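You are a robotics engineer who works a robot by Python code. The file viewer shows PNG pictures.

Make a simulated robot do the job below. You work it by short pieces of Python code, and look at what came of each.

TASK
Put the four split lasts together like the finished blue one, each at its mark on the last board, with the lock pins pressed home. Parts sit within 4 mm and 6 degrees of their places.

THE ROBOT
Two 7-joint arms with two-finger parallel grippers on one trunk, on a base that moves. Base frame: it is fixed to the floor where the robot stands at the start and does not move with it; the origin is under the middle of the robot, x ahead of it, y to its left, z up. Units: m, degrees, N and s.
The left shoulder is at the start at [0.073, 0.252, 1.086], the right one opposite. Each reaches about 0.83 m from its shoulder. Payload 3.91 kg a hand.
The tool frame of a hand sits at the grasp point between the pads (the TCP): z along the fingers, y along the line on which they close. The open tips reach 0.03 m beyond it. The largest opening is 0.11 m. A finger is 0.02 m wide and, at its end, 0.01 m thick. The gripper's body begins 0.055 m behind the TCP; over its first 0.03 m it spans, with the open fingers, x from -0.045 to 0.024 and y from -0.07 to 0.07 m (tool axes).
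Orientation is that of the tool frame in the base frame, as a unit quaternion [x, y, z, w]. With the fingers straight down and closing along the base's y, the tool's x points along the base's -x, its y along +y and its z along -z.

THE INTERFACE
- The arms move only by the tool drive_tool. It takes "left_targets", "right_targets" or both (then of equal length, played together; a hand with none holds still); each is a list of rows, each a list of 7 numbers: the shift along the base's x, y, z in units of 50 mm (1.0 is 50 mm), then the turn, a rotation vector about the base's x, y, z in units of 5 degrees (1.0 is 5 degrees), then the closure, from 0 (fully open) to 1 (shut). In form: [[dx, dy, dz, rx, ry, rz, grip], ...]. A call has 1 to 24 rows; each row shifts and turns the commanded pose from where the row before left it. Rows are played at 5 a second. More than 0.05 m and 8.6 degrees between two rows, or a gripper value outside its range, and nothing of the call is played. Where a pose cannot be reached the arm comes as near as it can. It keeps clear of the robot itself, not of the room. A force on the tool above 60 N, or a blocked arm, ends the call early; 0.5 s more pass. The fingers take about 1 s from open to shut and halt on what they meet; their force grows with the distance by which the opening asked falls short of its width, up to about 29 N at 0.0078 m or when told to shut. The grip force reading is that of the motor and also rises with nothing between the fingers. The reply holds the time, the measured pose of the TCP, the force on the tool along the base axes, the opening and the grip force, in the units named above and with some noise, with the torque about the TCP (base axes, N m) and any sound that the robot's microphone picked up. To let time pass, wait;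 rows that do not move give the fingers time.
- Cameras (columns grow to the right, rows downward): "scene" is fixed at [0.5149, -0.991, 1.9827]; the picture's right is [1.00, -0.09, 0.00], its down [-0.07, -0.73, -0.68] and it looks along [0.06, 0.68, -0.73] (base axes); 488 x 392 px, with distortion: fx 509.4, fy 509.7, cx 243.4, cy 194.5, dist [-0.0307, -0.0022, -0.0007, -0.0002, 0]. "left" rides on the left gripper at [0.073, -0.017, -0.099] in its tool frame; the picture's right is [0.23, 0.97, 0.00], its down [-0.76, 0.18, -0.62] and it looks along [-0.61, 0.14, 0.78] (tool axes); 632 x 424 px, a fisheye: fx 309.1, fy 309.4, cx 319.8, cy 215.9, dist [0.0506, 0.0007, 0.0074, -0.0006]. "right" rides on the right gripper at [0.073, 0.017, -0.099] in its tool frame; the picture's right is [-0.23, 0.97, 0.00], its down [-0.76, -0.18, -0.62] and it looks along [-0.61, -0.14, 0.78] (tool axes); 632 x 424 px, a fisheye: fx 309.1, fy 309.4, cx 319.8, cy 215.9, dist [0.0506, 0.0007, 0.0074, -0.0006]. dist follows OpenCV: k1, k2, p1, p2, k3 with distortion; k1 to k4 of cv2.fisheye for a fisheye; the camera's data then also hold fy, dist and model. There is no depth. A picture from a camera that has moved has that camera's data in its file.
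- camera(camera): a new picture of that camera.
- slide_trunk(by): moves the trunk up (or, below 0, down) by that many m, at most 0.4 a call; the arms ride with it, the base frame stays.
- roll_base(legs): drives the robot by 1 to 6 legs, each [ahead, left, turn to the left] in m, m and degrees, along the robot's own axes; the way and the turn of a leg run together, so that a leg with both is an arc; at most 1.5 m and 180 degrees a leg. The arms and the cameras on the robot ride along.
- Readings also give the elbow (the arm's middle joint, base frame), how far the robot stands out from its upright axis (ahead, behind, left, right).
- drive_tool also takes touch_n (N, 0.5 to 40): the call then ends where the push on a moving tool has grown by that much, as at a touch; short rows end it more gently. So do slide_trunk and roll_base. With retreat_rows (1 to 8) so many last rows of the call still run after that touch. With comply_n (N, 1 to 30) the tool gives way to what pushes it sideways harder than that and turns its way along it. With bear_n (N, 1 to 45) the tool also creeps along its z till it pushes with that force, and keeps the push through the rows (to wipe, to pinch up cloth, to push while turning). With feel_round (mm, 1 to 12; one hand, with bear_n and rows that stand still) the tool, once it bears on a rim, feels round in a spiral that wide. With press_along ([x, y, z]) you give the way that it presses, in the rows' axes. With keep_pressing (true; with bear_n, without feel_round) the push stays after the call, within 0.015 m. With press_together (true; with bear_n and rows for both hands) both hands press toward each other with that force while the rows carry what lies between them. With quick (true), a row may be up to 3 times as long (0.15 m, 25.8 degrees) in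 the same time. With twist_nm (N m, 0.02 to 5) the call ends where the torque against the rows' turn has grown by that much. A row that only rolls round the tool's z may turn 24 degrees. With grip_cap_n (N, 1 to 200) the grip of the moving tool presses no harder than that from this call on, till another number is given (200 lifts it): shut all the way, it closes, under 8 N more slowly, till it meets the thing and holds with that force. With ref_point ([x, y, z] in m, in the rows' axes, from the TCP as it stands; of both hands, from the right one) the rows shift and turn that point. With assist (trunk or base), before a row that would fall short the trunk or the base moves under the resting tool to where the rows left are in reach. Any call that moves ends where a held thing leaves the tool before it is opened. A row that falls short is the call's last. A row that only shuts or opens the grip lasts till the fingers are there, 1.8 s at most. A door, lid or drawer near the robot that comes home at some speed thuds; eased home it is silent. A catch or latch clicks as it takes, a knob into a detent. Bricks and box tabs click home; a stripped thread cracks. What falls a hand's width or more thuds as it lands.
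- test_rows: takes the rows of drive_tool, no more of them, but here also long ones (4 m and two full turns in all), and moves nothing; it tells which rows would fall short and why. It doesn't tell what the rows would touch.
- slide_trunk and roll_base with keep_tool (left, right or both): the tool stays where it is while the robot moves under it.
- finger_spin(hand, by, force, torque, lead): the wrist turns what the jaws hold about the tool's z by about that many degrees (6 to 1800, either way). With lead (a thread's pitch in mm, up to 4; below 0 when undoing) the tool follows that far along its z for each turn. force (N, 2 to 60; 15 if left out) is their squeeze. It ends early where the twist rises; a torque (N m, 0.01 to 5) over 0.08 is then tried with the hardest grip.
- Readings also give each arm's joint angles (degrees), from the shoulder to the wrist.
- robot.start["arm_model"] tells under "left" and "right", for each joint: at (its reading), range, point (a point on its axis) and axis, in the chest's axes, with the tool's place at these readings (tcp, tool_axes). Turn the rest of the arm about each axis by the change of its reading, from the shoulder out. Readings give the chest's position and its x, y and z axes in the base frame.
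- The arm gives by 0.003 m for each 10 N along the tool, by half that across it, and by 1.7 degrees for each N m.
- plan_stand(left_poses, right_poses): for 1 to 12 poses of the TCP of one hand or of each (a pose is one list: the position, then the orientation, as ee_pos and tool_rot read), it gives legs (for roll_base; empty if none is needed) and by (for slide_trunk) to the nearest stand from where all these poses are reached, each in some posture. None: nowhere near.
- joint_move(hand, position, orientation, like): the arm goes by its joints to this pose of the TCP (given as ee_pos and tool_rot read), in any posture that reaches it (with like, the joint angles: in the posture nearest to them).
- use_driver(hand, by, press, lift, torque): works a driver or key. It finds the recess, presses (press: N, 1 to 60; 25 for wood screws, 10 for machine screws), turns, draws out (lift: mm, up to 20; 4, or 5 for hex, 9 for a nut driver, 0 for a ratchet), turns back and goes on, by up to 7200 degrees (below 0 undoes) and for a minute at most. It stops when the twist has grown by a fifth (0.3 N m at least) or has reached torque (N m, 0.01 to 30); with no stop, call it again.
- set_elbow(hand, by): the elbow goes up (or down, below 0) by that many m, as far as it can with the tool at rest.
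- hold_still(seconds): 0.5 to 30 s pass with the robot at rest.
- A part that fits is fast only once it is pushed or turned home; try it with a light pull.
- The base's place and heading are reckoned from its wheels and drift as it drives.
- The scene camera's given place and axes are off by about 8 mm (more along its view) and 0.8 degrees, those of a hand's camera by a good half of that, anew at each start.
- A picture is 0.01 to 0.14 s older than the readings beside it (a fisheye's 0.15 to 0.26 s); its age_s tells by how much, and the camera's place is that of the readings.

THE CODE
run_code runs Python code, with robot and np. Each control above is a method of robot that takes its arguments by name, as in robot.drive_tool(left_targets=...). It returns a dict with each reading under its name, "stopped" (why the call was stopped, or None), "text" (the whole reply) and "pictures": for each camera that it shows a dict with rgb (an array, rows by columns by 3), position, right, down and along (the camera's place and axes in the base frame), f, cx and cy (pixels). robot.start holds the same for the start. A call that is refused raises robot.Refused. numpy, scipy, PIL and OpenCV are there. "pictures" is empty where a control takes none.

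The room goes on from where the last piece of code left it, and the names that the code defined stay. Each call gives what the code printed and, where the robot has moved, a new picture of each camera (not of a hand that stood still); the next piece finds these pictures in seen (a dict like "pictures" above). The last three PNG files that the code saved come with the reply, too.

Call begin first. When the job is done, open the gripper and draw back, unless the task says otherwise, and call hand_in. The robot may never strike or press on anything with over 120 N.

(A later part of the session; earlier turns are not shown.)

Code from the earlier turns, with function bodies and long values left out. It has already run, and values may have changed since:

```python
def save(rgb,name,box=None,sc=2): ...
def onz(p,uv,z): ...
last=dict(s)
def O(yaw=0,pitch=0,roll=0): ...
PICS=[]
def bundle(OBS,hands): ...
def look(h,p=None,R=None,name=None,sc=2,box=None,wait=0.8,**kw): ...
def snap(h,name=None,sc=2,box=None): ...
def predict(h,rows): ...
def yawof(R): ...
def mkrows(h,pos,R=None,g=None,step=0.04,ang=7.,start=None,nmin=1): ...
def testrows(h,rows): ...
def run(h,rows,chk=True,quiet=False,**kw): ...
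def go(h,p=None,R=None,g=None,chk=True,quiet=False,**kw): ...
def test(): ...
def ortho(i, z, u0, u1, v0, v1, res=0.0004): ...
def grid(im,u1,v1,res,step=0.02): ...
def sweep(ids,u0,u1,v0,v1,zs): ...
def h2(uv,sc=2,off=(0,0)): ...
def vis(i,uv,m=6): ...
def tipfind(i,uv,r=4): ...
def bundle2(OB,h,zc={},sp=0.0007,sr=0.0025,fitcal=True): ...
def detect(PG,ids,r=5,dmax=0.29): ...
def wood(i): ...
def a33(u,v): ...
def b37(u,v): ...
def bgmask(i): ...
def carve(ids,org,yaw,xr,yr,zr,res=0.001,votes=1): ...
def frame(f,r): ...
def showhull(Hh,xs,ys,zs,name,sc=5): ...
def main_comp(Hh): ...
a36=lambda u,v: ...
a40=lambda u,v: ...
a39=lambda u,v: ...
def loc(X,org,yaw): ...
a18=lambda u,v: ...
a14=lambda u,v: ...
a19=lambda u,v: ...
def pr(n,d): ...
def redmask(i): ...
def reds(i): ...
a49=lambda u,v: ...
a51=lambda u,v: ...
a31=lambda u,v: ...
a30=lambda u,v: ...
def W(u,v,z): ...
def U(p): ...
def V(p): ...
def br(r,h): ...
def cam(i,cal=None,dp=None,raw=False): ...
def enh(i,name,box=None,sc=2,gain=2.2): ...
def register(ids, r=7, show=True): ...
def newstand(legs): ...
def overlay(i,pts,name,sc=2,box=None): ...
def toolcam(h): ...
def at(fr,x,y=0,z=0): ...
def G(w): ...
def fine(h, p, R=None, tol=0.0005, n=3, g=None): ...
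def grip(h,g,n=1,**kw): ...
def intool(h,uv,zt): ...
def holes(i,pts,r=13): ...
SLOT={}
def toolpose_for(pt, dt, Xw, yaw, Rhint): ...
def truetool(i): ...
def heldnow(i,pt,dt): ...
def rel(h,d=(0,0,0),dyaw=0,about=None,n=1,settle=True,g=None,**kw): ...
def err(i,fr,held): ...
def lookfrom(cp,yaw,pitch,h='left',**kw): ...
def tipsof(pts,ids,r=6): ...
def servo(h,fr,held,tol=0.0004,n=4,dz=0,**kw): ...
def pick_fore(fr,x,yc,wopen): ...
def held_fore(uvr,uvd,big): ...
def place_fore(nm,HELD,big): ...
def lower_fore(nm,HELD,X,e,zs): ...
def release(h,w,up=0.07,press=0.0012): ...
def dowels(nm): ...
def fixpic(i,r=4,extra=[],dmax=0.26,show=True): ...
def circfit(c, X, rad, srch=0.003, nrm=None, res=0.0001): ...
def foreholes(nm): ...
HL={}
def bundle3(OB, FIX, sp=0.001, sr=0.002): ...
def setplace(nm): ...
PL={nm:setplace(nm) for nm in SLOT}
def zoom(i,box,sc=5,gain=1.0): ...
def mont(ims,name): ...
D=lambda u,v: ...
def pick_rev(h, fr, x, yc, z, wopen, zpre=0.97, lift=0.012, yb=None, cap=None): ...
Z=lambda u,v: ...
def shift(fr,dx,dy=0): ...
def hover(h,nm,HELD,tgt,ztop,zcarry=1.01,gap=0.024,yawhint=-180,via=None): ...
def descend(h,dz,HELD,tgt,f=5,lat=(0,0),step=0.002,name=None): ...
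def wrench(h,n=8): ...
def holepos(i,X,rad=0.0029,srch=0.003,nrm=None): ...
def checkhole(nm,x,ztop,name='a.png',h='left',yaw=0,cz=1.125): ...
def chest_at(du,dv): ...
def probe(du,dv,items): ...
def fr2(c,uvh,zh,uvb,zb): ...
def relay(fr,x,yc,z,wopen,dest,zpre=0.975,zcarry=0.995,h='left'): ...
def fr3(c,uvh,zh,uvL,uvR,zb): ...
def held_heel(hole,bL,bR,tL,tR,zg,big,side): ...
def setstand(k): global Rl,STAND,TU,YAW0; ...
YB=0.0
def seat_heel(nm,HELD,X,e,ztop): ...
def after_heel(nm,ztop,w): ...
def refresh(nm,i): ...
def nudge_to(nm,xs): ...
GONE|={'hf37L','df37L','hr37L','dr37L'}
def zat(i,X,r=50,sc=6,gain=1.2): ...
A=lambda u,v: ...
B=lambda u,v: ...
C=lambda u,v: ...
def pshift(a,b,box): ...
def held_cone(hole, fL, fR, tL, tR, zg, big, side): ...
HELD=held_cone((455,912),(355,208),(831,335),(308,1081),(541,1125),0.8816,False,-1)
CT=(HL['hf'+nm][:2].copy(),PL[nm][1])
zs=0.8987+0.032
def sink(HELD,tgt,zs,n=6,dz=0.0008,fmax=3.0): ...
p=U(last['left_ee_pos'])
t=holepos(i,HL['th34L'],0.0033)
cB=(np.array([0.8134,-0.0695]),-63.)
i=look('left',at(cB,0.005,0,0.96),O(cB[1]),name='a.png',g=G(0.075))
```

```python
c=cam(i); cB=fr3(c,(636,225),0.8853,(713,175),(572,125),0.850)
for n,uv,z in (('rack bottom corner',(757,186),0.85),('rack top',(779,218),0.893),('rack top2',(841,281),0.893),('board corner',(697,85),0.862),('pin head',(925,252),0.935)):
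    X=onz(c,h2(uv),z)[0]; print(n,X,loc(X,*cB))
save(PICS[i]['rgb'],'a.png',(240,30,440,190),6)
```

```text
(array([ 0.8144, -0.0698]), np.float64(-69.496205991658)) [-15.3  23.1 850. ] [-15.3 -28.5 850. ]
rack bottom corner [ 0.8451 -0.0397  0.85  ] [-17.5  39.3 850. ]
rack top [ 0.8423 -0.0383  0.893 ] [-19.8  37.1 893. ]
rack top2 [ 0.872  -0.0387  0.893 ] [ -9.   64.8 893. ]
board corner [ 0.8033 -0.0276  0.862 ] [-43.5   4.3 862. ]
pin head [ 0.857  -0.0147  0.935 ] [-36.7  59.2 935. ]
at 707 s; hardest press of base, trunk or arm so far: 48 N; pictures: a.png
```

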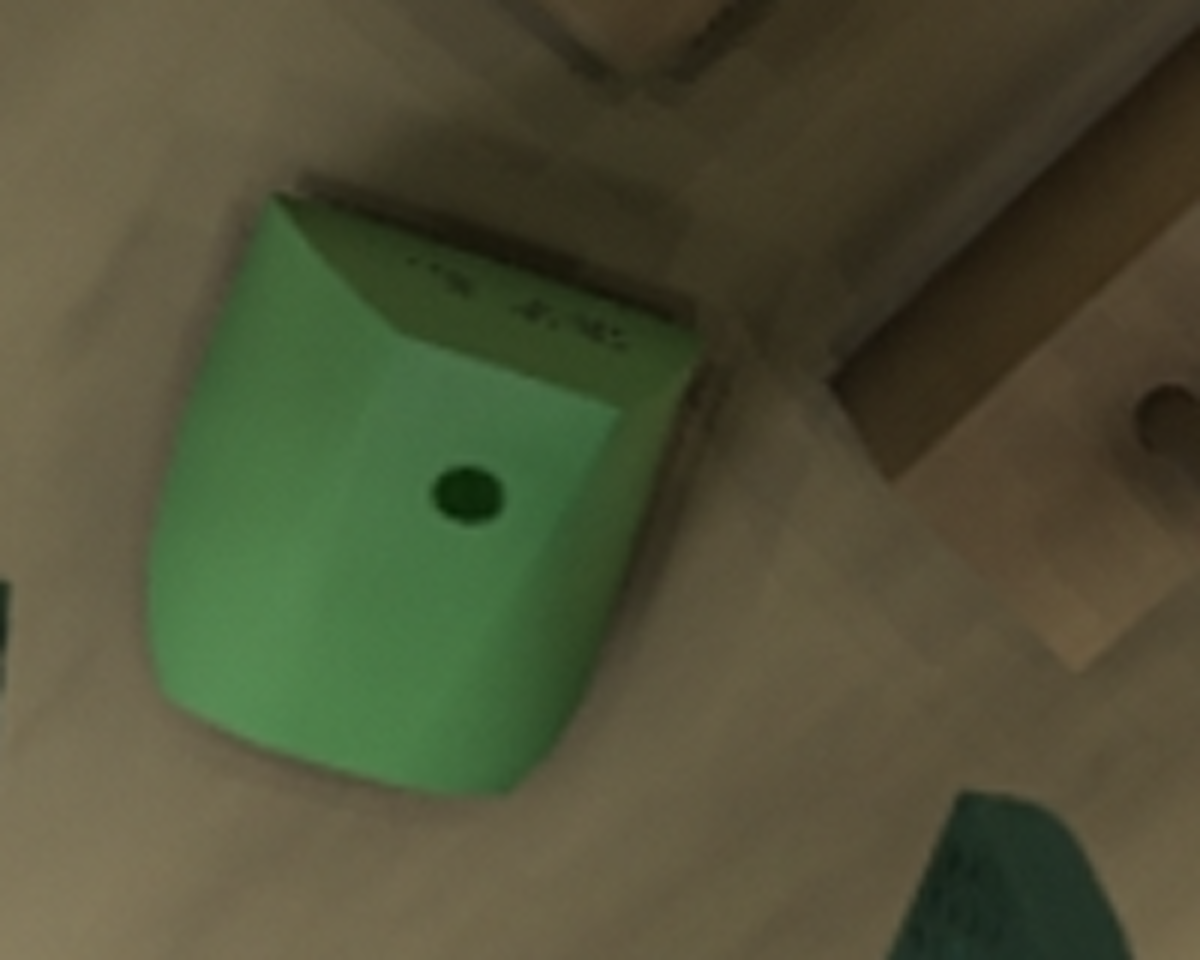

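```python
relay(cB,0.008,-0.0027,0.8825,0.068,(np.array([0.765,-0.195]),0.),zpre=0.96,zcarry=0.965)
RL=(np.array([0.765,-0.195]),0.)
go('left',at(RL,0.006,0,0.98),O(-90),g=G(0.075),quiet=True)
i=look('left',at(RL,0.006,0,0.94),O(-180),name='b.png'); br(last,'left')
```

```text
grip w 0.0532 f 10.0 F [-0.2 -0.4 -0.8]
l uvz [ 0.8145 -0.0783  0.8957] ypr [-69.2   0.2   0. ] F [-0.1  0.6 -0.7] T [ 0.   -0.01 -0.03] w 0.0432 gf 11.0 q [ 94  21 -85  86  75 -88  -4] elb [0.661 0.186 1.106]
  >> stopped in row 4 (left hand): the held thing left the tool; the commanded pose is now the measured one
Traceback (most recent call last):
  File "code133", line 1, in <module>
    relay(cB,0.008,-0.0027,0.8825,0.068,(np.array([0.765,-0.195]),0.),zpre=0.96,zcarry=0.965)
    ~~~~~^^^^^^^^^^^^^^^^^^^^^^^^^^^^^^^^^^^^^^^^^^^^^^^^^^^^^^^^^^^^^^^^^^^^^^^^^^^^^^^^^^^^
  File "code99", line 12, in relay
    go(h,p+[0,0,0.012],step=0.004,quiet=True); i=look(h,name='a.png',wait=0.5); print(last[h+'_mean force'],last[h+'_gripper_width'])
    ~~^^^^^^^^^^^^^^^^^^^^^^^^^^^^^^^^^^^^^^^
  File "code39", line 47, in go
    return run(h,rows,chk,quiet,**kw)
  File "code39", line 43, in run
    if bad or (r['stopped'] and not kw): raise RuntimeError('stopped')
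                                         ^^^^^^^^^^^^^^^^^^^^^^^^^^^^^
RuntimeError: stopped
at 717 s; hardest press of base, trunk or arm so far: 48 N; pictures: scene, left
```

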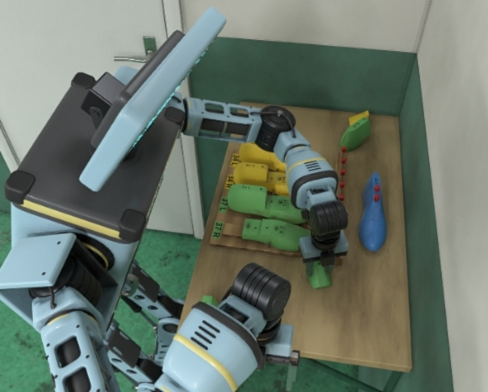

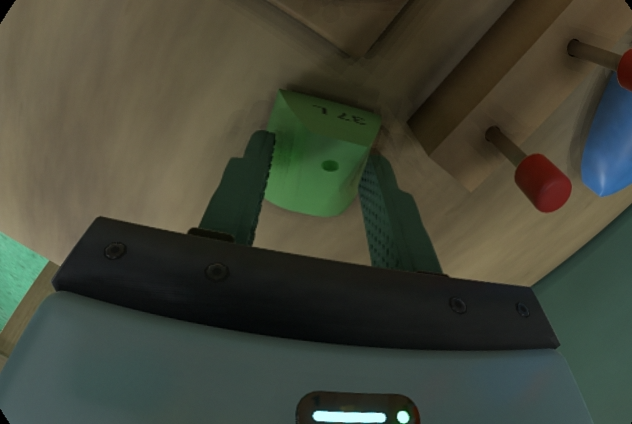

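```python
i0=look('left',wait=0.5); br(last,'left'); print(last['left_mean force'])
grip('left',G(0.068),2)
i=look('left',wait=0.5); br(last,'left')
mont([zoom(k,(220,40,450,260),3,1.3) for k in (i0,i)],'a.png')
save(PICS[i]['rgb'],'b.png',(220,20,450,260),5)
```

```text
l uvz [ 0.8145 -0.0783  0.8957] ypr [-69.2   0.2   0. ] F [0.2 0.1 0.2] T [-0.    0.01  0.02] w 0.0432 gf 10.9 q [ 94  21 -85  86  75 -88  -4] elb [0.661 0.186 1.106]
[0.08, 0.02, 0.36]
grip w 0.0678 f 0.1 F [-0.1  0.1  0.4]
l uvz [ 0.8145 -0.0783  0.8958] ypr [-69.2   0.2   0. ] F [-0.7 -0.2 -0.5] T [ 0.   -0.02 -0.04] w 0.0678 gf 0.0 q [ 94  21 -85  86  75 -88  -4] elb [0.661 0.186 1.106]
at 719 s; hardest press of base, trunk or arm so far: 48 N; pictures: scene, left, a.png, b.png
```

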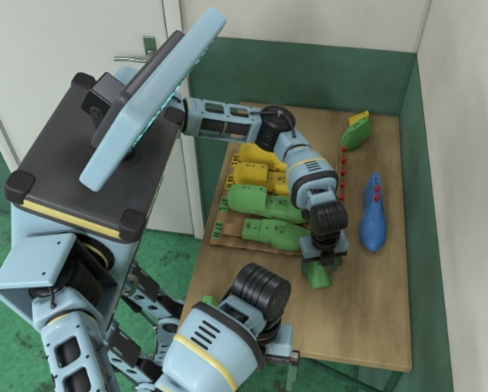

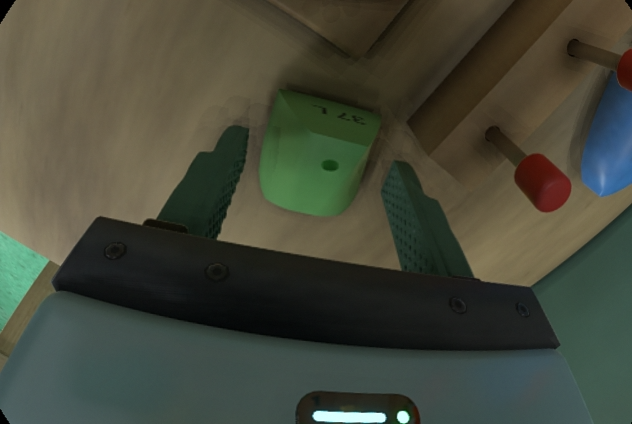

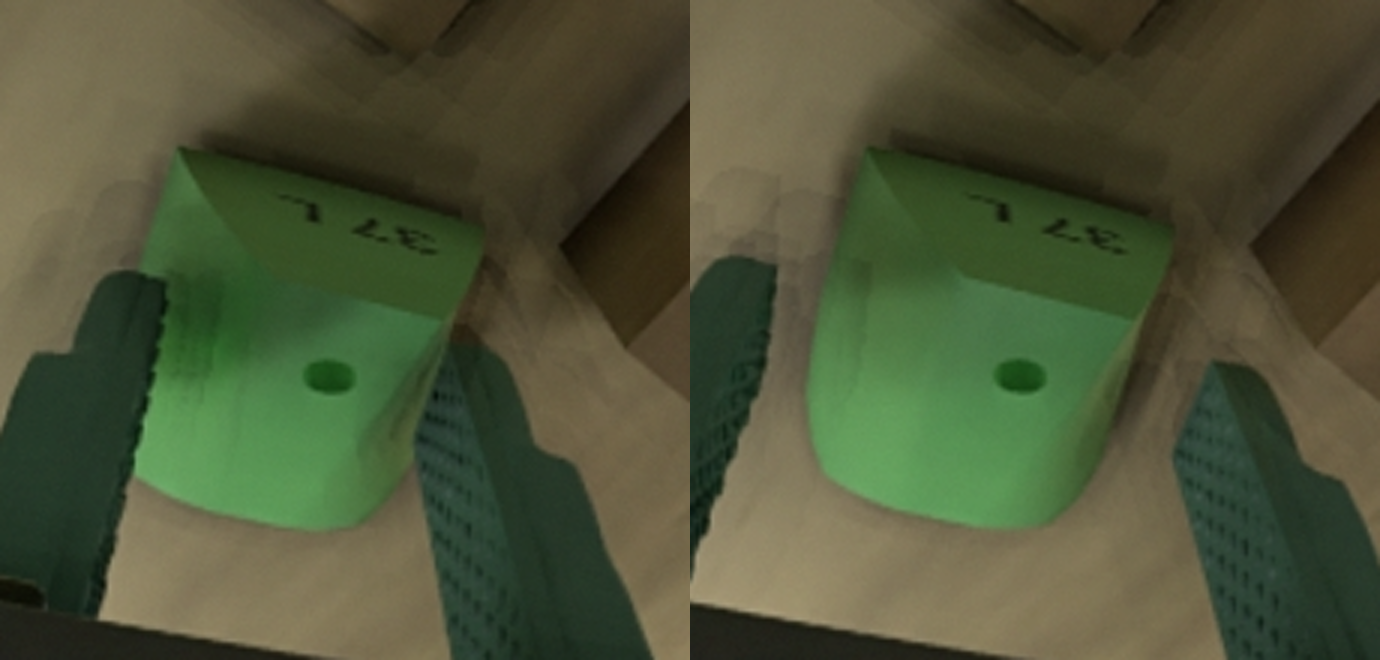

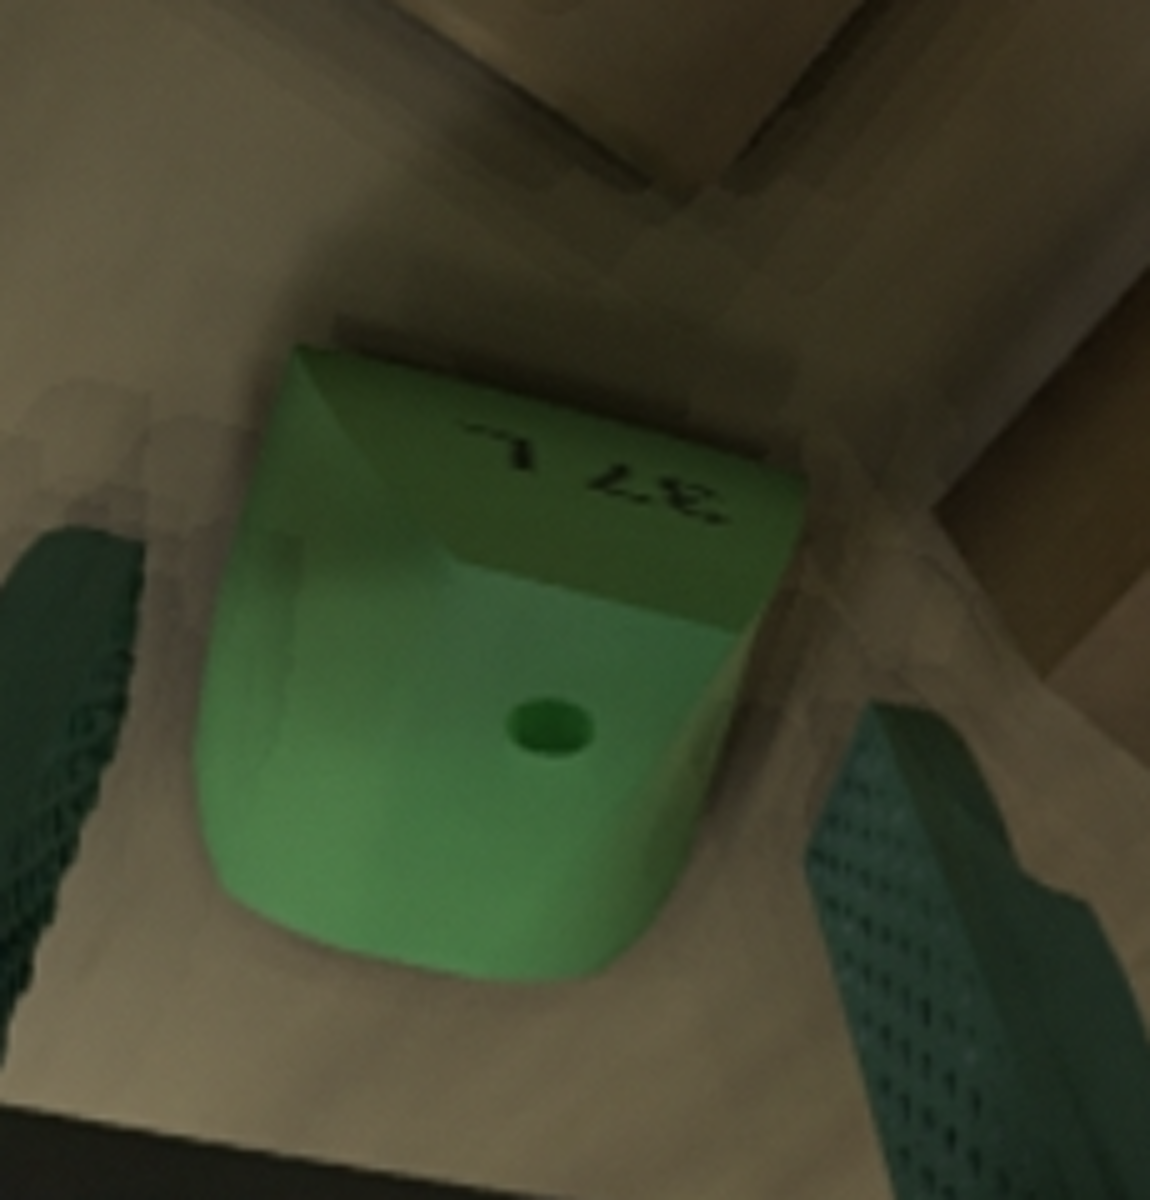

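```python
c=cam(i); a=onz(c,Z(551,727),0.8853)[0]; L=onz(c,Z(806,478),0.85)[0]; R_=onz(c,Z(297,346),0.85)[0]; d=L-R_
cB=(a[:2],np.degrees(np.arctan2(-d[0],d[1]))); print(cB,loc(L,*cB),loc(R_,*cB))
rel('left',[0,0,0.065],n=4)
def relay_end(fr,x,y,dest,wopen,s=-90,z=0.8825,zpre=0.96,zcarry=0.965,h='left',via=None):
    Rg=O(fr[1]+s)
    go(h,at(fr,x,y,zpre),Rg,g=G(wopen),quiet=True); fine(h,at(fr,x,y,zpre),Rg,n=2)
    r=go(h,at(fr,x,y,z),Rg,step=0.008,touch_n=4,quiet=True)
    if r['stopped']: raise RuntimeError('touched')
    fine(h,at(fr,x,y,z),Rg,n=1); i0=look(h,wait=0.5); grip(h,1.0,2,grip_cap_n=15); p=U(last[h+'_ee_pos']); w0=last[h+'_gripper_width']
    go(h,p+[0,0,0.012],step=0.004,quiet=True); i=look(h,wait=0.5); print(last[h+'_mean force'],last[h+'_gripper_width'])
    mont([zoom(k,(170,20,480,260),2,1.2) for k in (i0,i)],'a.png')
    if abs(last[h+'_gripper_width']-w0)>0.0008 or w0<0.05: raise RuntimeError('grip changed')
    go(h,[p[0],p[1],zcarry],step=0.02,quiet=True)
    for v in (via or []): go(h,*v,step=0.025,ang=7,quiet=True)
    go(h,at(dest,x,y,zcarry),O(dest[1]+s),step=0.025,ang=7,quiet=True)
    go(h,at(dest,x,y,p[2]+0.008),O(dest[1]+s),step=0.02,quiet=True)
    r=rel(h,[0,0,-0.013],n=8,touch_n=3); print('down at',U(last[h+'_ee_pos'])[2]-p[2])
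    if not r['stopped']: raise RuntimeError('no touch')
    release(h,wopen,up=zpre-p[2],press=0.0005)
relay_end(cB,0.0176,-0.001,RL if 'RL' in globals() else (np.array([0.765,-0.195]),0.),0.080)
RL=(np.array([0.765,-0.195]),0.)
i=look('left',at(RL,0.0,0,0.94),O(-180),name='b.png',g=G(0.07)); br(last,'left')
```

```text
(array([ 0.8149, -0.0679]), np.float64(-70.51342648857599)) [-16.2  23.5 850. ] [-16.2 -28.7 850. ]
grip w 0.0648 f 13.1 F [-0.7  0.1  0.3]
[0.09, -0.21, -0.78] 0.0648
l uvz [ 0.7793 -0.1947  0.8831] ypr [-89.9  -0.1   0.2] F [ 0.1 -0.6 -0.2] T [ 0.02 -0.01 -0.01] w 0.0648 gf 12.9 q [ 94   5 -88  79  73 -87 -15] elb [0.667 0.093 1.098]
  >> stopped in row 8 (left hand): the force on the tool changed by as much as was asked; the commanded pose now lies on the row's line, as far along as the tool got
down at -9.999999999998899e-05
l uvz [ 0.7794 -0.1945  0.8831] ypr [-89.9  -0.1   0.2] F [-0.2  0.   0.4] T [ 0.01 -0.03  0.03] w 0.0648 gf 12.9 q [ 94   5 -88  79  73 -87 -15] elb [0.667 0.093 1.098]
grip w 0.0795 f 0.1 F [ 0.2 -0.3 -0.3]
l uvz [ 0.7648 -0.1952  0.9421] ypr [179.9  -0.   -0.3] F [-0.5  0.1  0. ] T [-0.03  0.    0.01] w 0.0705 gf 0.0 q [ 101    6  -89   85   81  -90 -101] elb [0.682 0.102 1.14 ]
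at 746 s; hardest press of base, trunk or arm so far: 48 N; pictures: scene, left, a.png, b.png
```

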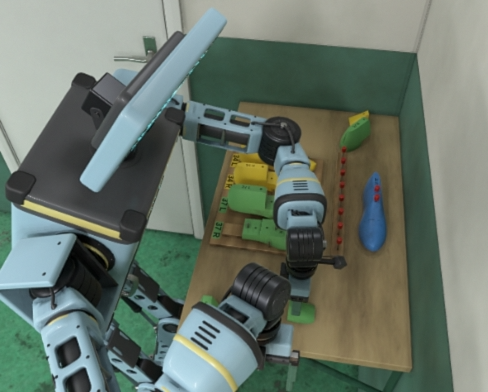

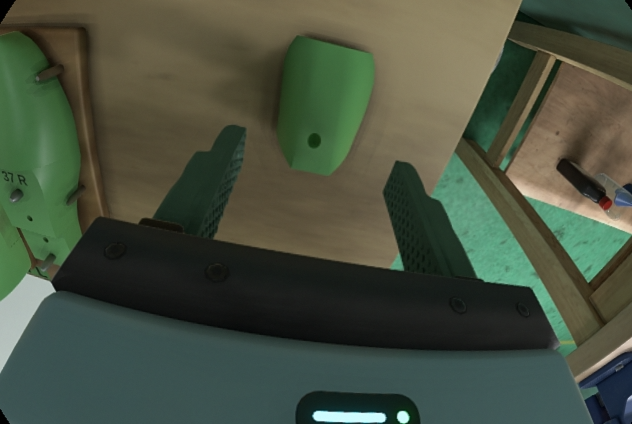

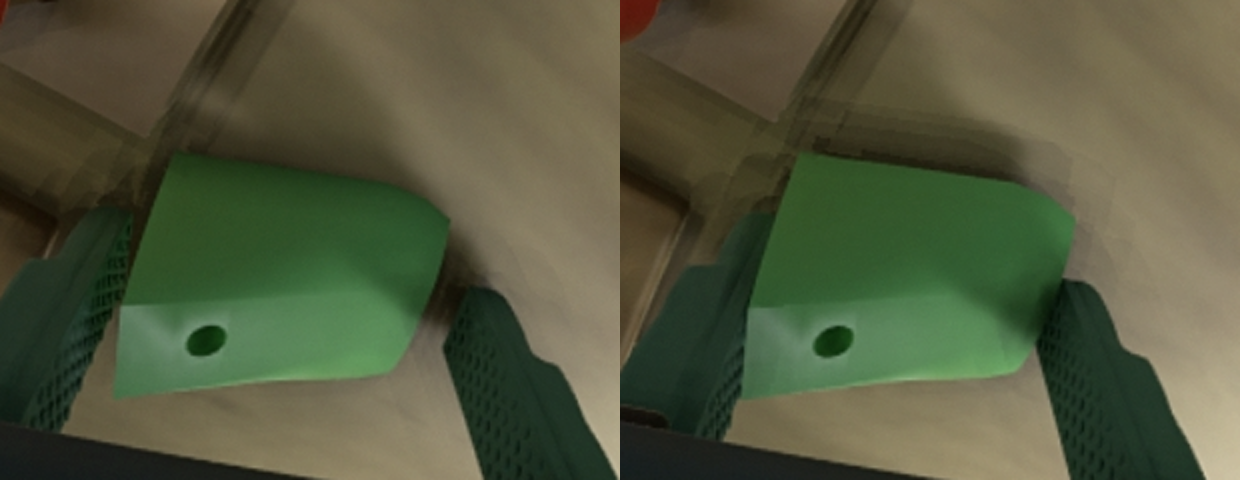

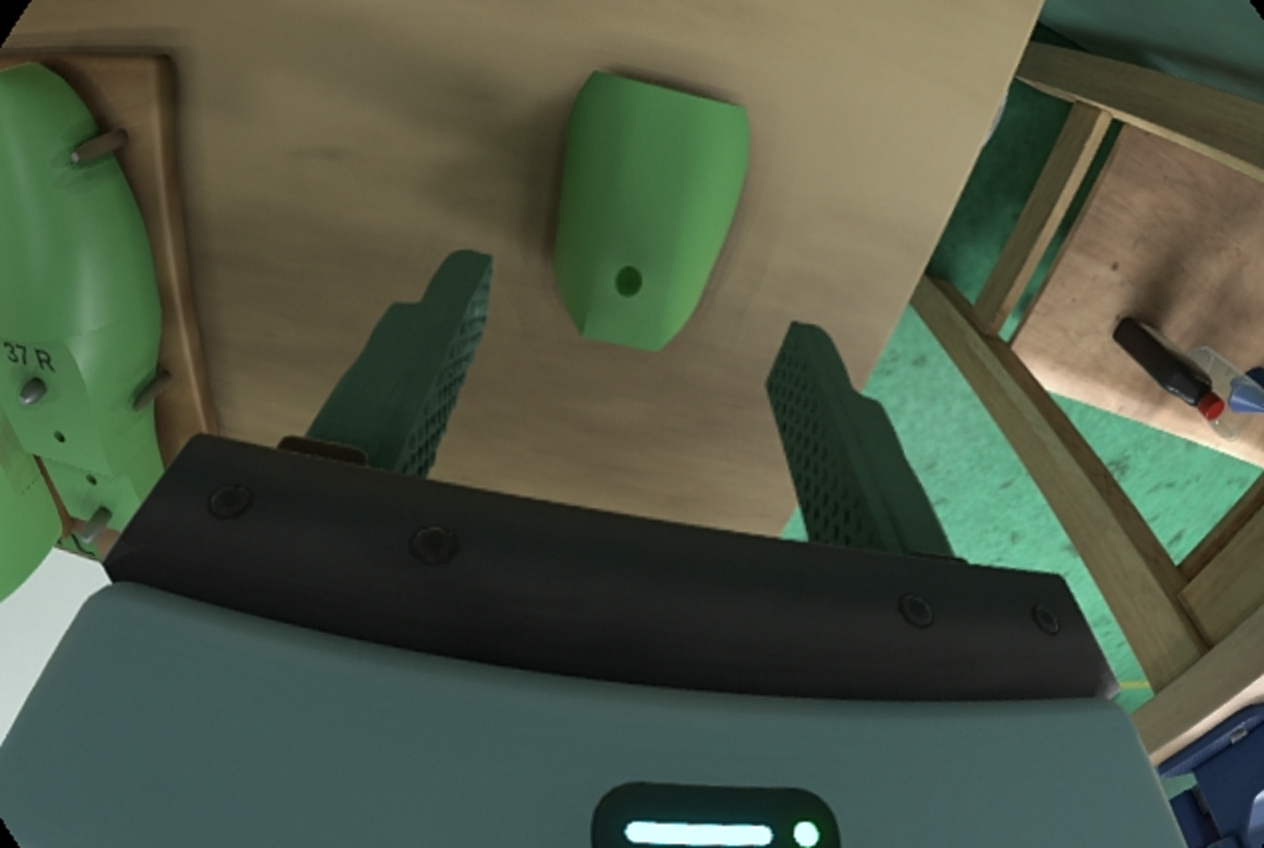

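```python
c=cam(i); cB=fr3(c,(628,281),0.8853,(596,71),(745,107),0.850)
def pick_cone(fr,x,yc,wopen,cap=20,up=0.0004,h='left',zpre=0.94):
    Rg=O(fr[1]-180)
    go(h,at(fr,x,yc,zpre),Rg,g=G(wopen),quiet=True); fine(h,at(fr,x,yc,zpre),Rg,n=2)
    r=go(h,at(fr,x,yc,0.885),Rg,step=0.008,touch_n=4,quiet=True)
    if r['stopped']: raise RuntimeError('touched')
    fine(h,at(fr,x,yc,0.885),Rg,n=1)
    r=rel(h,[0,0,-0.008],n=10,touch_n=2.5)
    if not r['stopped']: raise RuntimeError('no table')
    if up: rel(h,[0,0,up])
    i0=look(h,wait=0.5); print('before',U(last[h+'_ee_pos']),last[h+'_mean force'])
    grip(h,1.0,2,grip_cap_n=cap); i1=look(h,wait=0.6); print('shut',U(last[h+'_ee_pos']),last[h+'_mean force'],last[h+'_gripper_width'])
    rel(h,[0,0,0.008],n=5,touch_n=30); i2=look(h,wait=1.0); print('lifted',U(last[h+'_ee_pos']),last[h+'_mean force'],last[h+'_gripper_width'],last[h+'_gripper_force'])
    mont([zoom(k,(220,20,450,260),2,1.2) for k in (i0,i1,i2)],'a.png'); save(PICS[i2]['rgb'],'b.png',(220,20,450,260),5)
    return i0,i1,i2
i0,i1,i2=pick_cone(cB,-0.003,-0.0027,0.068)
```

```text
(array([ 0.7631, -0.1947]), np.float64(0.5816373376967541)) [ 50.6  21.6 850. ] [ 50.6 -24.5 850. ]
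l uvz [ 0.7583 -0.1966  0.8793] ypr [-179.2    0.2    0.4] F [-0.6 -0.1  0.8] T [ 0.02  0.04 -0.02] w 0.0675 gf 0.1 q [  96    6  -93   84   76  -84 -100] elb [0.676 0.099 1.109]
  >> stopped in row 8 (left hand): the force on the tool changed by as much as was asked; the commanded pose now lies on the row's line, as far along as the tool got
before [ 0.7583 -0.1966  0.8793] [0.02, -0.32, 0.34]
grip w 0.0538 f 17.0 F [-0.5  0.7 -0.7]
shut [ 0.7583 -0.1965  0.8792] [-0.12, 0.1, 0.0] 0.0538
lifted [ 0.7594 -0.1966  0.888 ] [0.04, 0.12, -0.66] 0.0538 16.8
at 759 s; hardest press of base, trunk or arm so far: 48 N; pictures: scene, left, a.png, b.png
```

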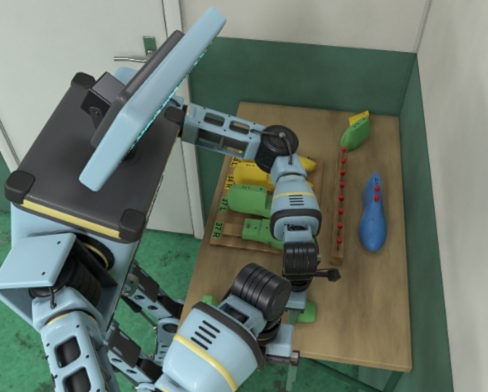

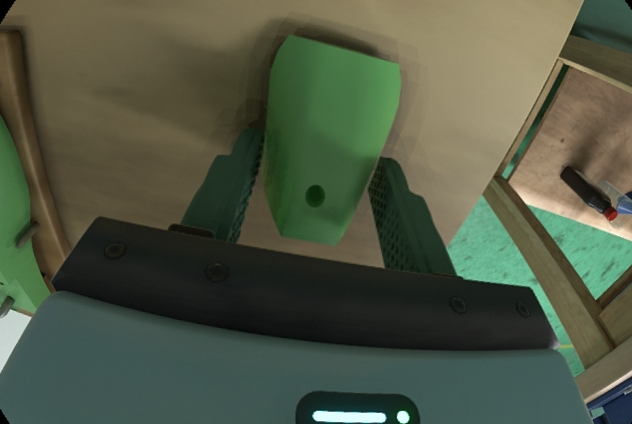

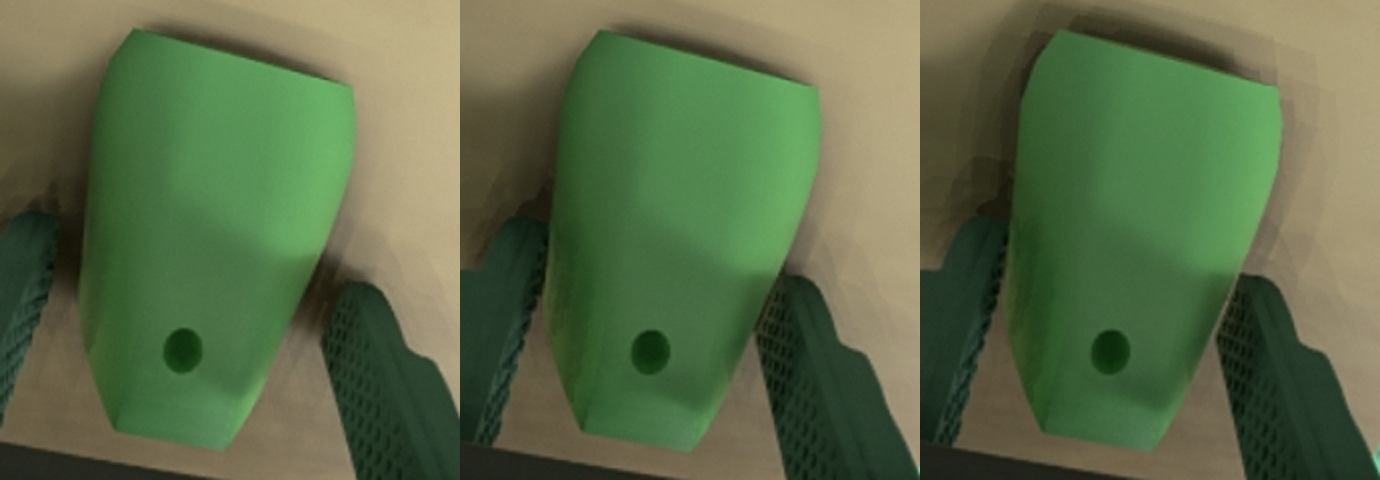

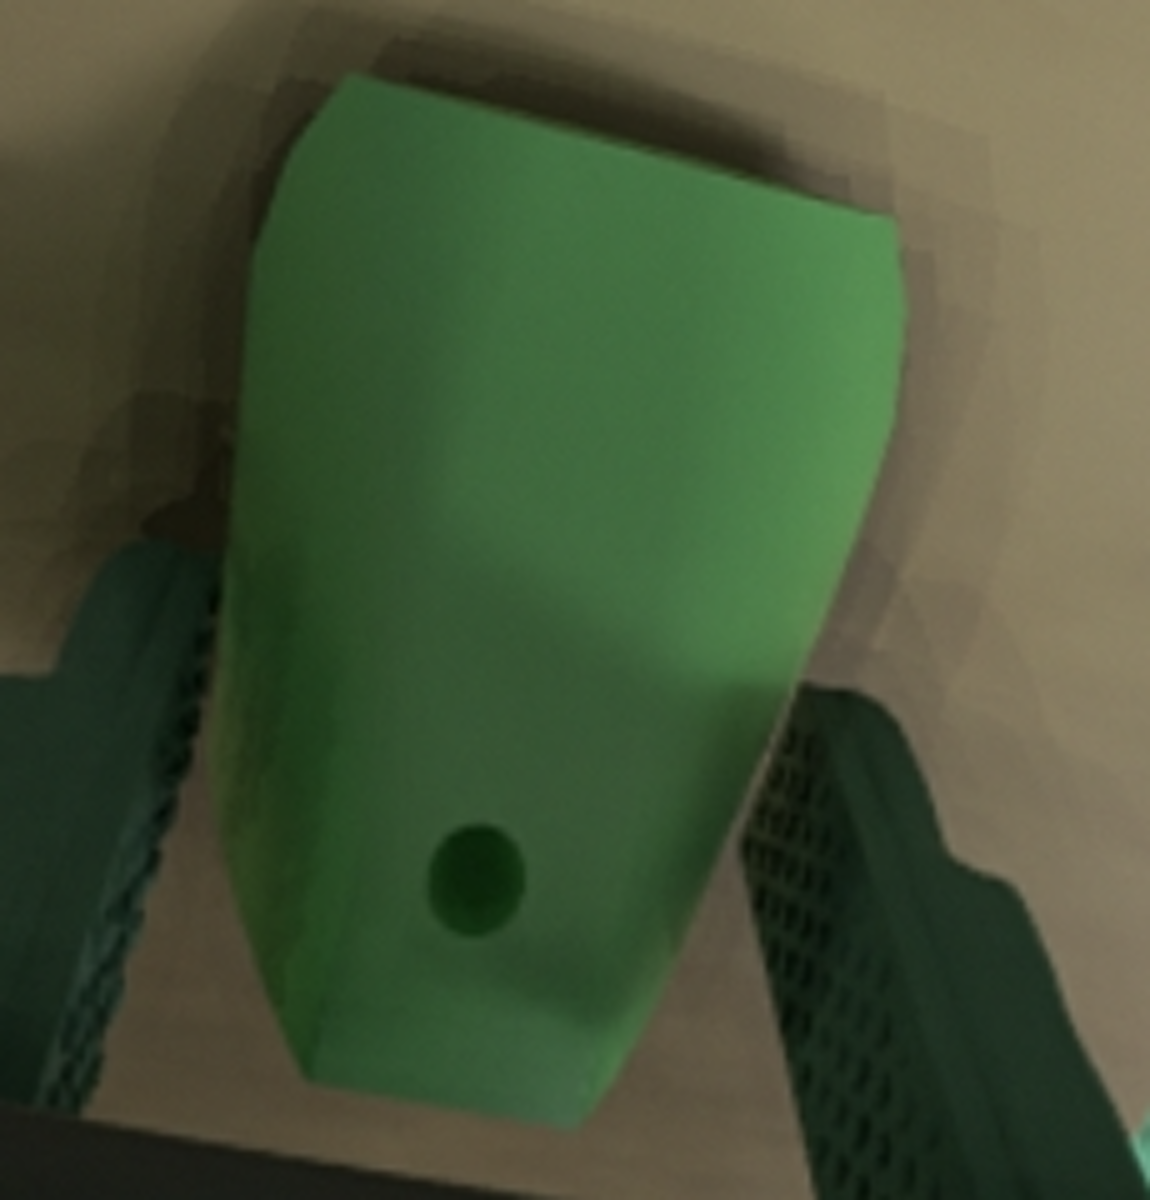

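```python
ic=i2; hb=(298,180,332,212)
def shake():
    rel('left',[0,0,0.01],n=1,settle=False); rel('left',[0,0,-0.01],n=1,settle=False)
    rel('left',[0,0.02,0],dyaw=7,n=1,settle=False); rel('left',[0,-0.02,0],dyaw=-7,n=1)
    i=look('left',wait=2.0); print('after shake',last['left_gripper_width'],last['left_mean force'],pshift(ic,i,hb)); return i
i=shake()
HELD=held_cone((476,880),(350,72),(896,217),(310,1078),(578,1131),0.8797,True,-1)
```

```text
after shake 0.0538 [-0.05, -0.1, -0.32] [ 0.04 -0.09]
hole [ 2.2 -1.7 -5.6] yaw 0.19 1.73 widths 46.9 21.9
hole 0.0 0.0
fL 51.5 23.1
fR 51.5 -23.9
tL -15.3 9.6
tR -15.9 -12.2
at 763 s; hardest press of base, trunk or arm so far: 48 N; pictures: scene
```

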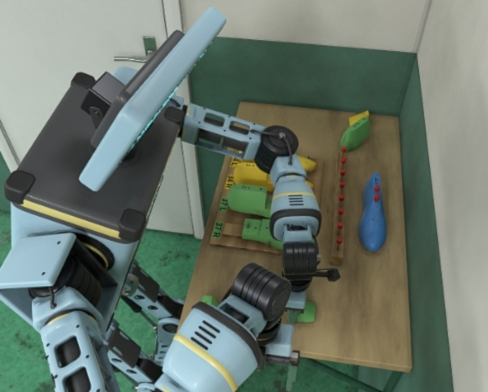

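```python
nm='37L'; CT=(HL['hf'+nm][:2].copy(),PL[nm][1]); zs=0.902+0.0353
GONE.update({'hf'+nm,'df'+nm})
i,X,e,dy=hover('left',nm,HELD,shift(CT,0.003),zs,zcarry=1.0,gap=0.03)
print(pshift(ic,i,hb),last['left_gripper_width'])
st,i,X,e=descend('left',X[2]-zs-0.011,HELD,CT,f=3,step=0.0015)
if not st:
    r=rel('left',[-(e[0]+0.0008),-e[1]+0.0002,0],n=5,touch_n=2)
    i=look('left',wait=0.5); fixpic(i); X,e,dy=err(i,CT,HELD); print(V(last['left_mean force']))
save(PICS[i]['rgb'],'b.png',(200,0,470,260),4)
```

```text
fix 213 n 8 dp mm [-1.8  1.5 -0.3] deg [-0.03  0.03 -0.13] res 0.21
err mm [ 0.7  -0.29] yaw -0.33 z 0.9848
err mm [1.45 0.16] yaw 0.16 z 0.9695
err mm [1.42 0.25] yaw 0.16 z 0.9697
err mm [-0.18  0.01] yaw -0.31 z 0.9691
fix 216 n 10 dp mm [-1.2  1.   0.3] deg [-0.08  0.05 -0.24] res 0.22
l uvz [0.6672 0.1126 0.9628] ypr [179.8  -0.2  -0.1] F [-0.1  0.3 -0.9] T [-0.02 -0.03 -0.02] w 0.0538 gf 17.0 q [  98   64  -85  131   83  -89 -114] elb [0.52  0.384 1.165]
[ 0.19 -0.37] 0.0538
err mm [ 3.28 -0.67] yaw -0.33 z 0.9479
free F [-0.  -0.3 -0.8] T [ 0.    0.02 -0.01] w 0.0538
fix 218 n 5 dp mm [-0.9  1.8  0.3] deg [-0.01  0.03 -0.26] res 0.12
err mm [ 0.23 -0.15] yaw -0.3 z 0.9481
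[-0.2907 -0.0741 -0.59  ]
at 779 s; hardest press of base, trunk or arm so far: 48 N; pictures: scene, left, a.png, b.png
```

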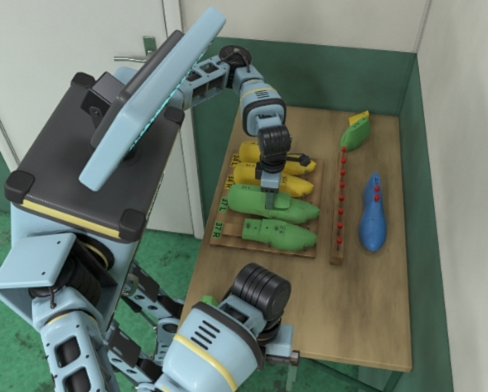

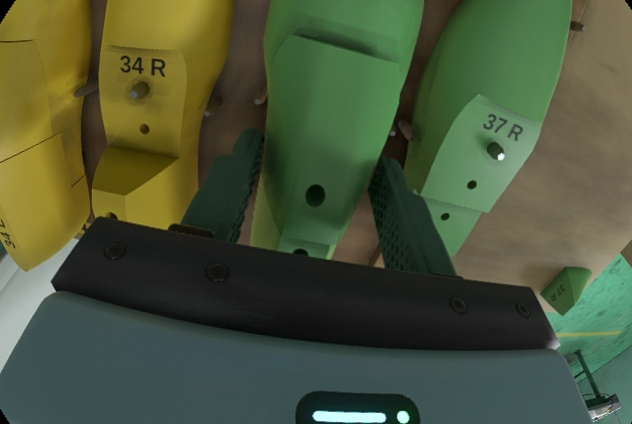

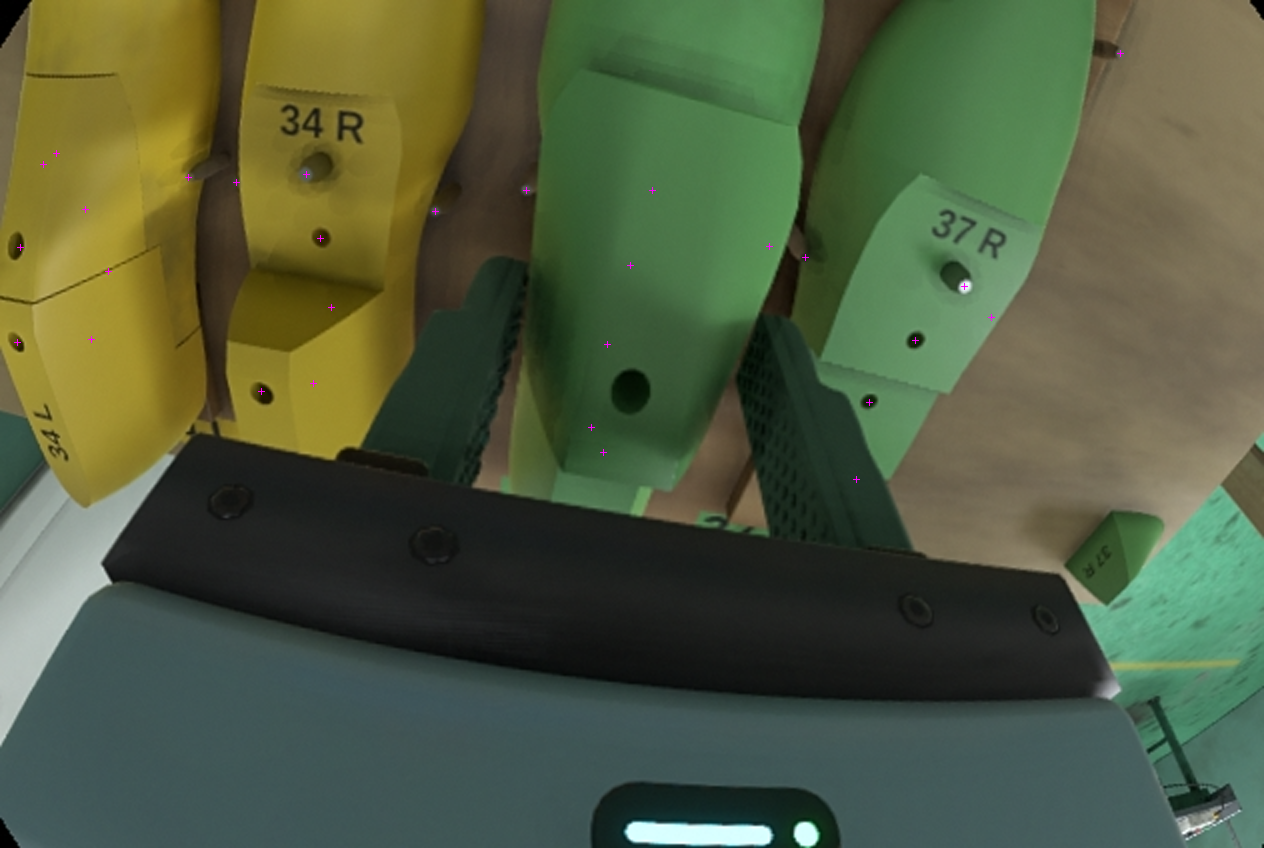

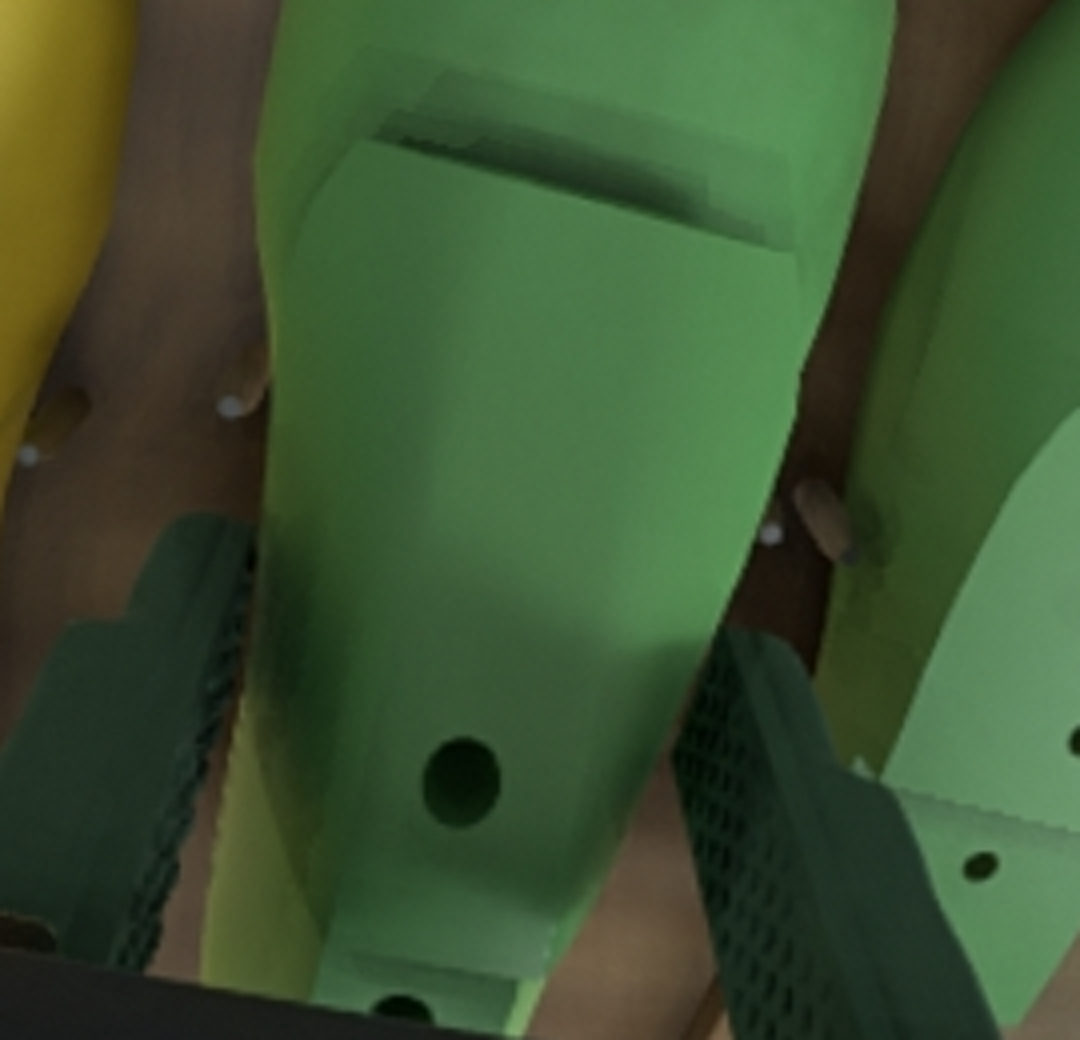

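```python
r=rel('left',[-0.0014,0.0003,0],dyaw=0.3,about=X,n=3,touch_n=2)
i,X,e=sink(HELD,CT,zs,n=11,dz=0.0013,fmax=1.5); print(pshift(ic,i,hb),last['left_gripper_width'])
```

```text
err mm [-1.86  0.27] yaw 0.14 z 0.9464
  F [-0.17  0.05 -0.7 ] T [-0.024  0.014 -0.01 ] above seat 9.1
err mm [-1.67 -0.52] yaw 0.14 z 0.9455
  F [ 0.17  0.21 -0.85] T [ 0.017  0.015 -0.02 ] above seat 8.2
err mm [-2.12  0.39] yaw 0.2 z 0.9438
  F [ 0.03 -0.09 -0.69] T [-0.019 -0.005  0.03 ] above seat 6.5
fixpic: too few 0
err mm [ 0.74 -1.49] yaw 0.35 z 0.9417
  F [-0.43 -0.76 -0.1 ] T [-0.027  0.024  0.   ] above seat 4.4
err mm [-2.72 -0.22] yaw 0.19 z 0.9414
  F [ 1.14 -0.48  0.98] T [-0.024 -0.068 -0.04 ] above seat 4.1
err mm [-2.71 -0.3 ] yaw 0.15 z 0.9402
  F [ 0.61 -0.39 -0.11] T [-0.044  0.009  0.   ] above seat 2.9
err mm [-2.62 -0.1 ] yaw 0.23 z 0.9389
  F [ 0.03 -0.02 -0.56] T [ 0.005 -0.019 -0.04 ] above seat 1.6
err mm [-1.49 -0.25] yaw 0.08 z 0.9378
  F [ 0.04 -0.32 -0.76] T [ 0.002 -0.01  -0.02 ] above seat 0.5
err mm [-1.88  0.03] yaw 0.08 z 0.9366
  F [ 0.14 -2.63  0.03] T [-0.08 -0.01 -0.04] above seat -0.7
err mm [-1.86  0.41] yaw 0.0 z 0.9359
  F [-0.12 -2.73  0.05] T [-0.092 -0.003 -0.07 ] above seat -1.4
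err mm [-1.79  0.33] yaw 0.07 z 0.9358
  F [ 0.81 -2.04  2.51] T [-0.121 -0.01  -0.07 ] above seat -1.5
[0.06 0.15] 0.0537
at 792 s; hardest press of base, trunk or arm so far: 48 N; pictures: scene, left, a.png
```

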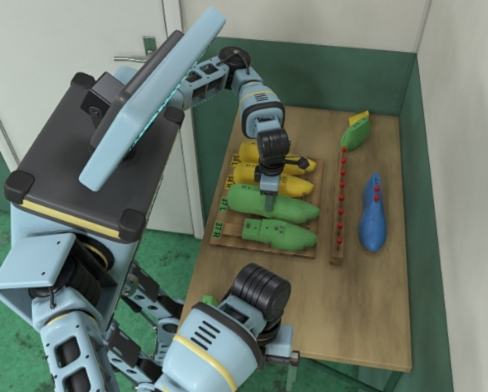

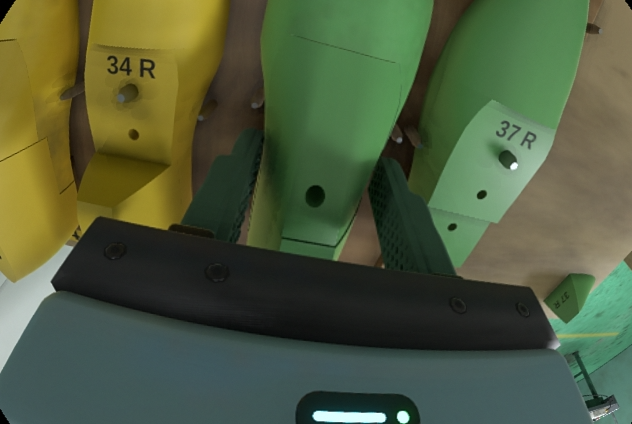

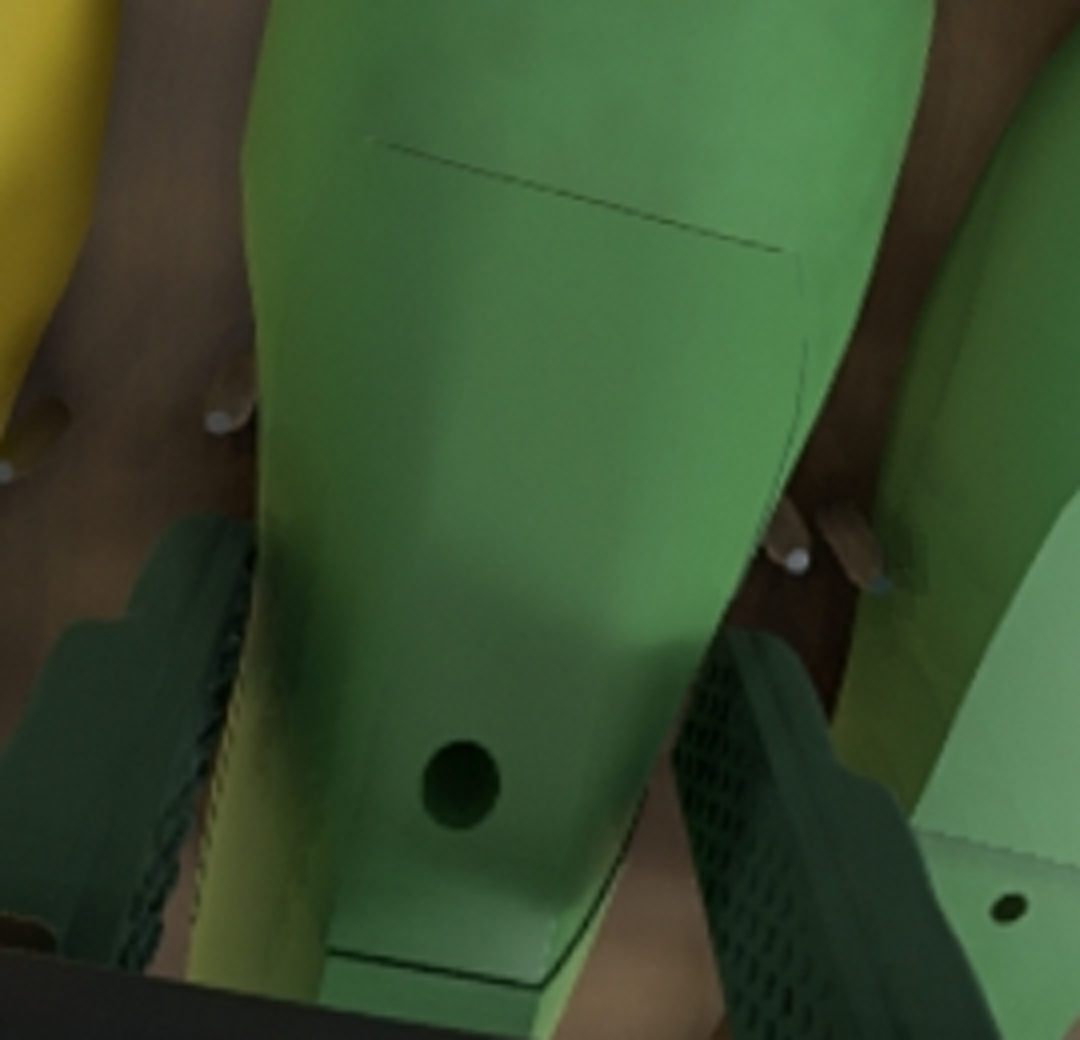

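```python
rel('left',[0,-0.0003,-0.0002])
release('left',0.070,up=0.08,press=0)
def after_cone(nm,x,zs):
    p=U(last['left_ee_pos']); go('left',(0.69,p[1],1.045),O(-90,0),g=G(0.09),quiet=True)
    i=checkhole(nm,x,zs)
    t=holepos(i,at(PL[nm],x,0,zs),0.0032); HL['tc'+nm]=t[0]
    t=holepos(i,HL['th'+nm],0.0033); print('heel hole',loc(t[0],*SLOT[nm]),t[1:],'was',loc(HL['th'+nm],*SLOT[nm]),'cone hole',loc(HL['tc'+nm],*SLOT[nm])); HL['th'+nm]=t[0]
    return i
i=after_cone('37L',0.0307,zs)
```

```text
grip w 0.0697 f 0.1 F [0.8 0.3 0.7]
fix 230 n 8 dp mm [-0.3  1.  -0.9] deg [ 0.05  0.11 -0.16] res 0.26
top hole [ 31.5   1.5 937.3] 0.32 0.002992 cam [  32.7    2.1 1125. ]
heel hole [  0.5   0.2 949.5] (0.34490692615509033, np.float64(0.0036960000000000005)) was [  1.2  -0.5 949.5] cone hole [ 32.4   1.6 937.3]
at 802 s; hardest press of base, trunk or arm so far: 48 N; pictures: scene, left, a.png
```

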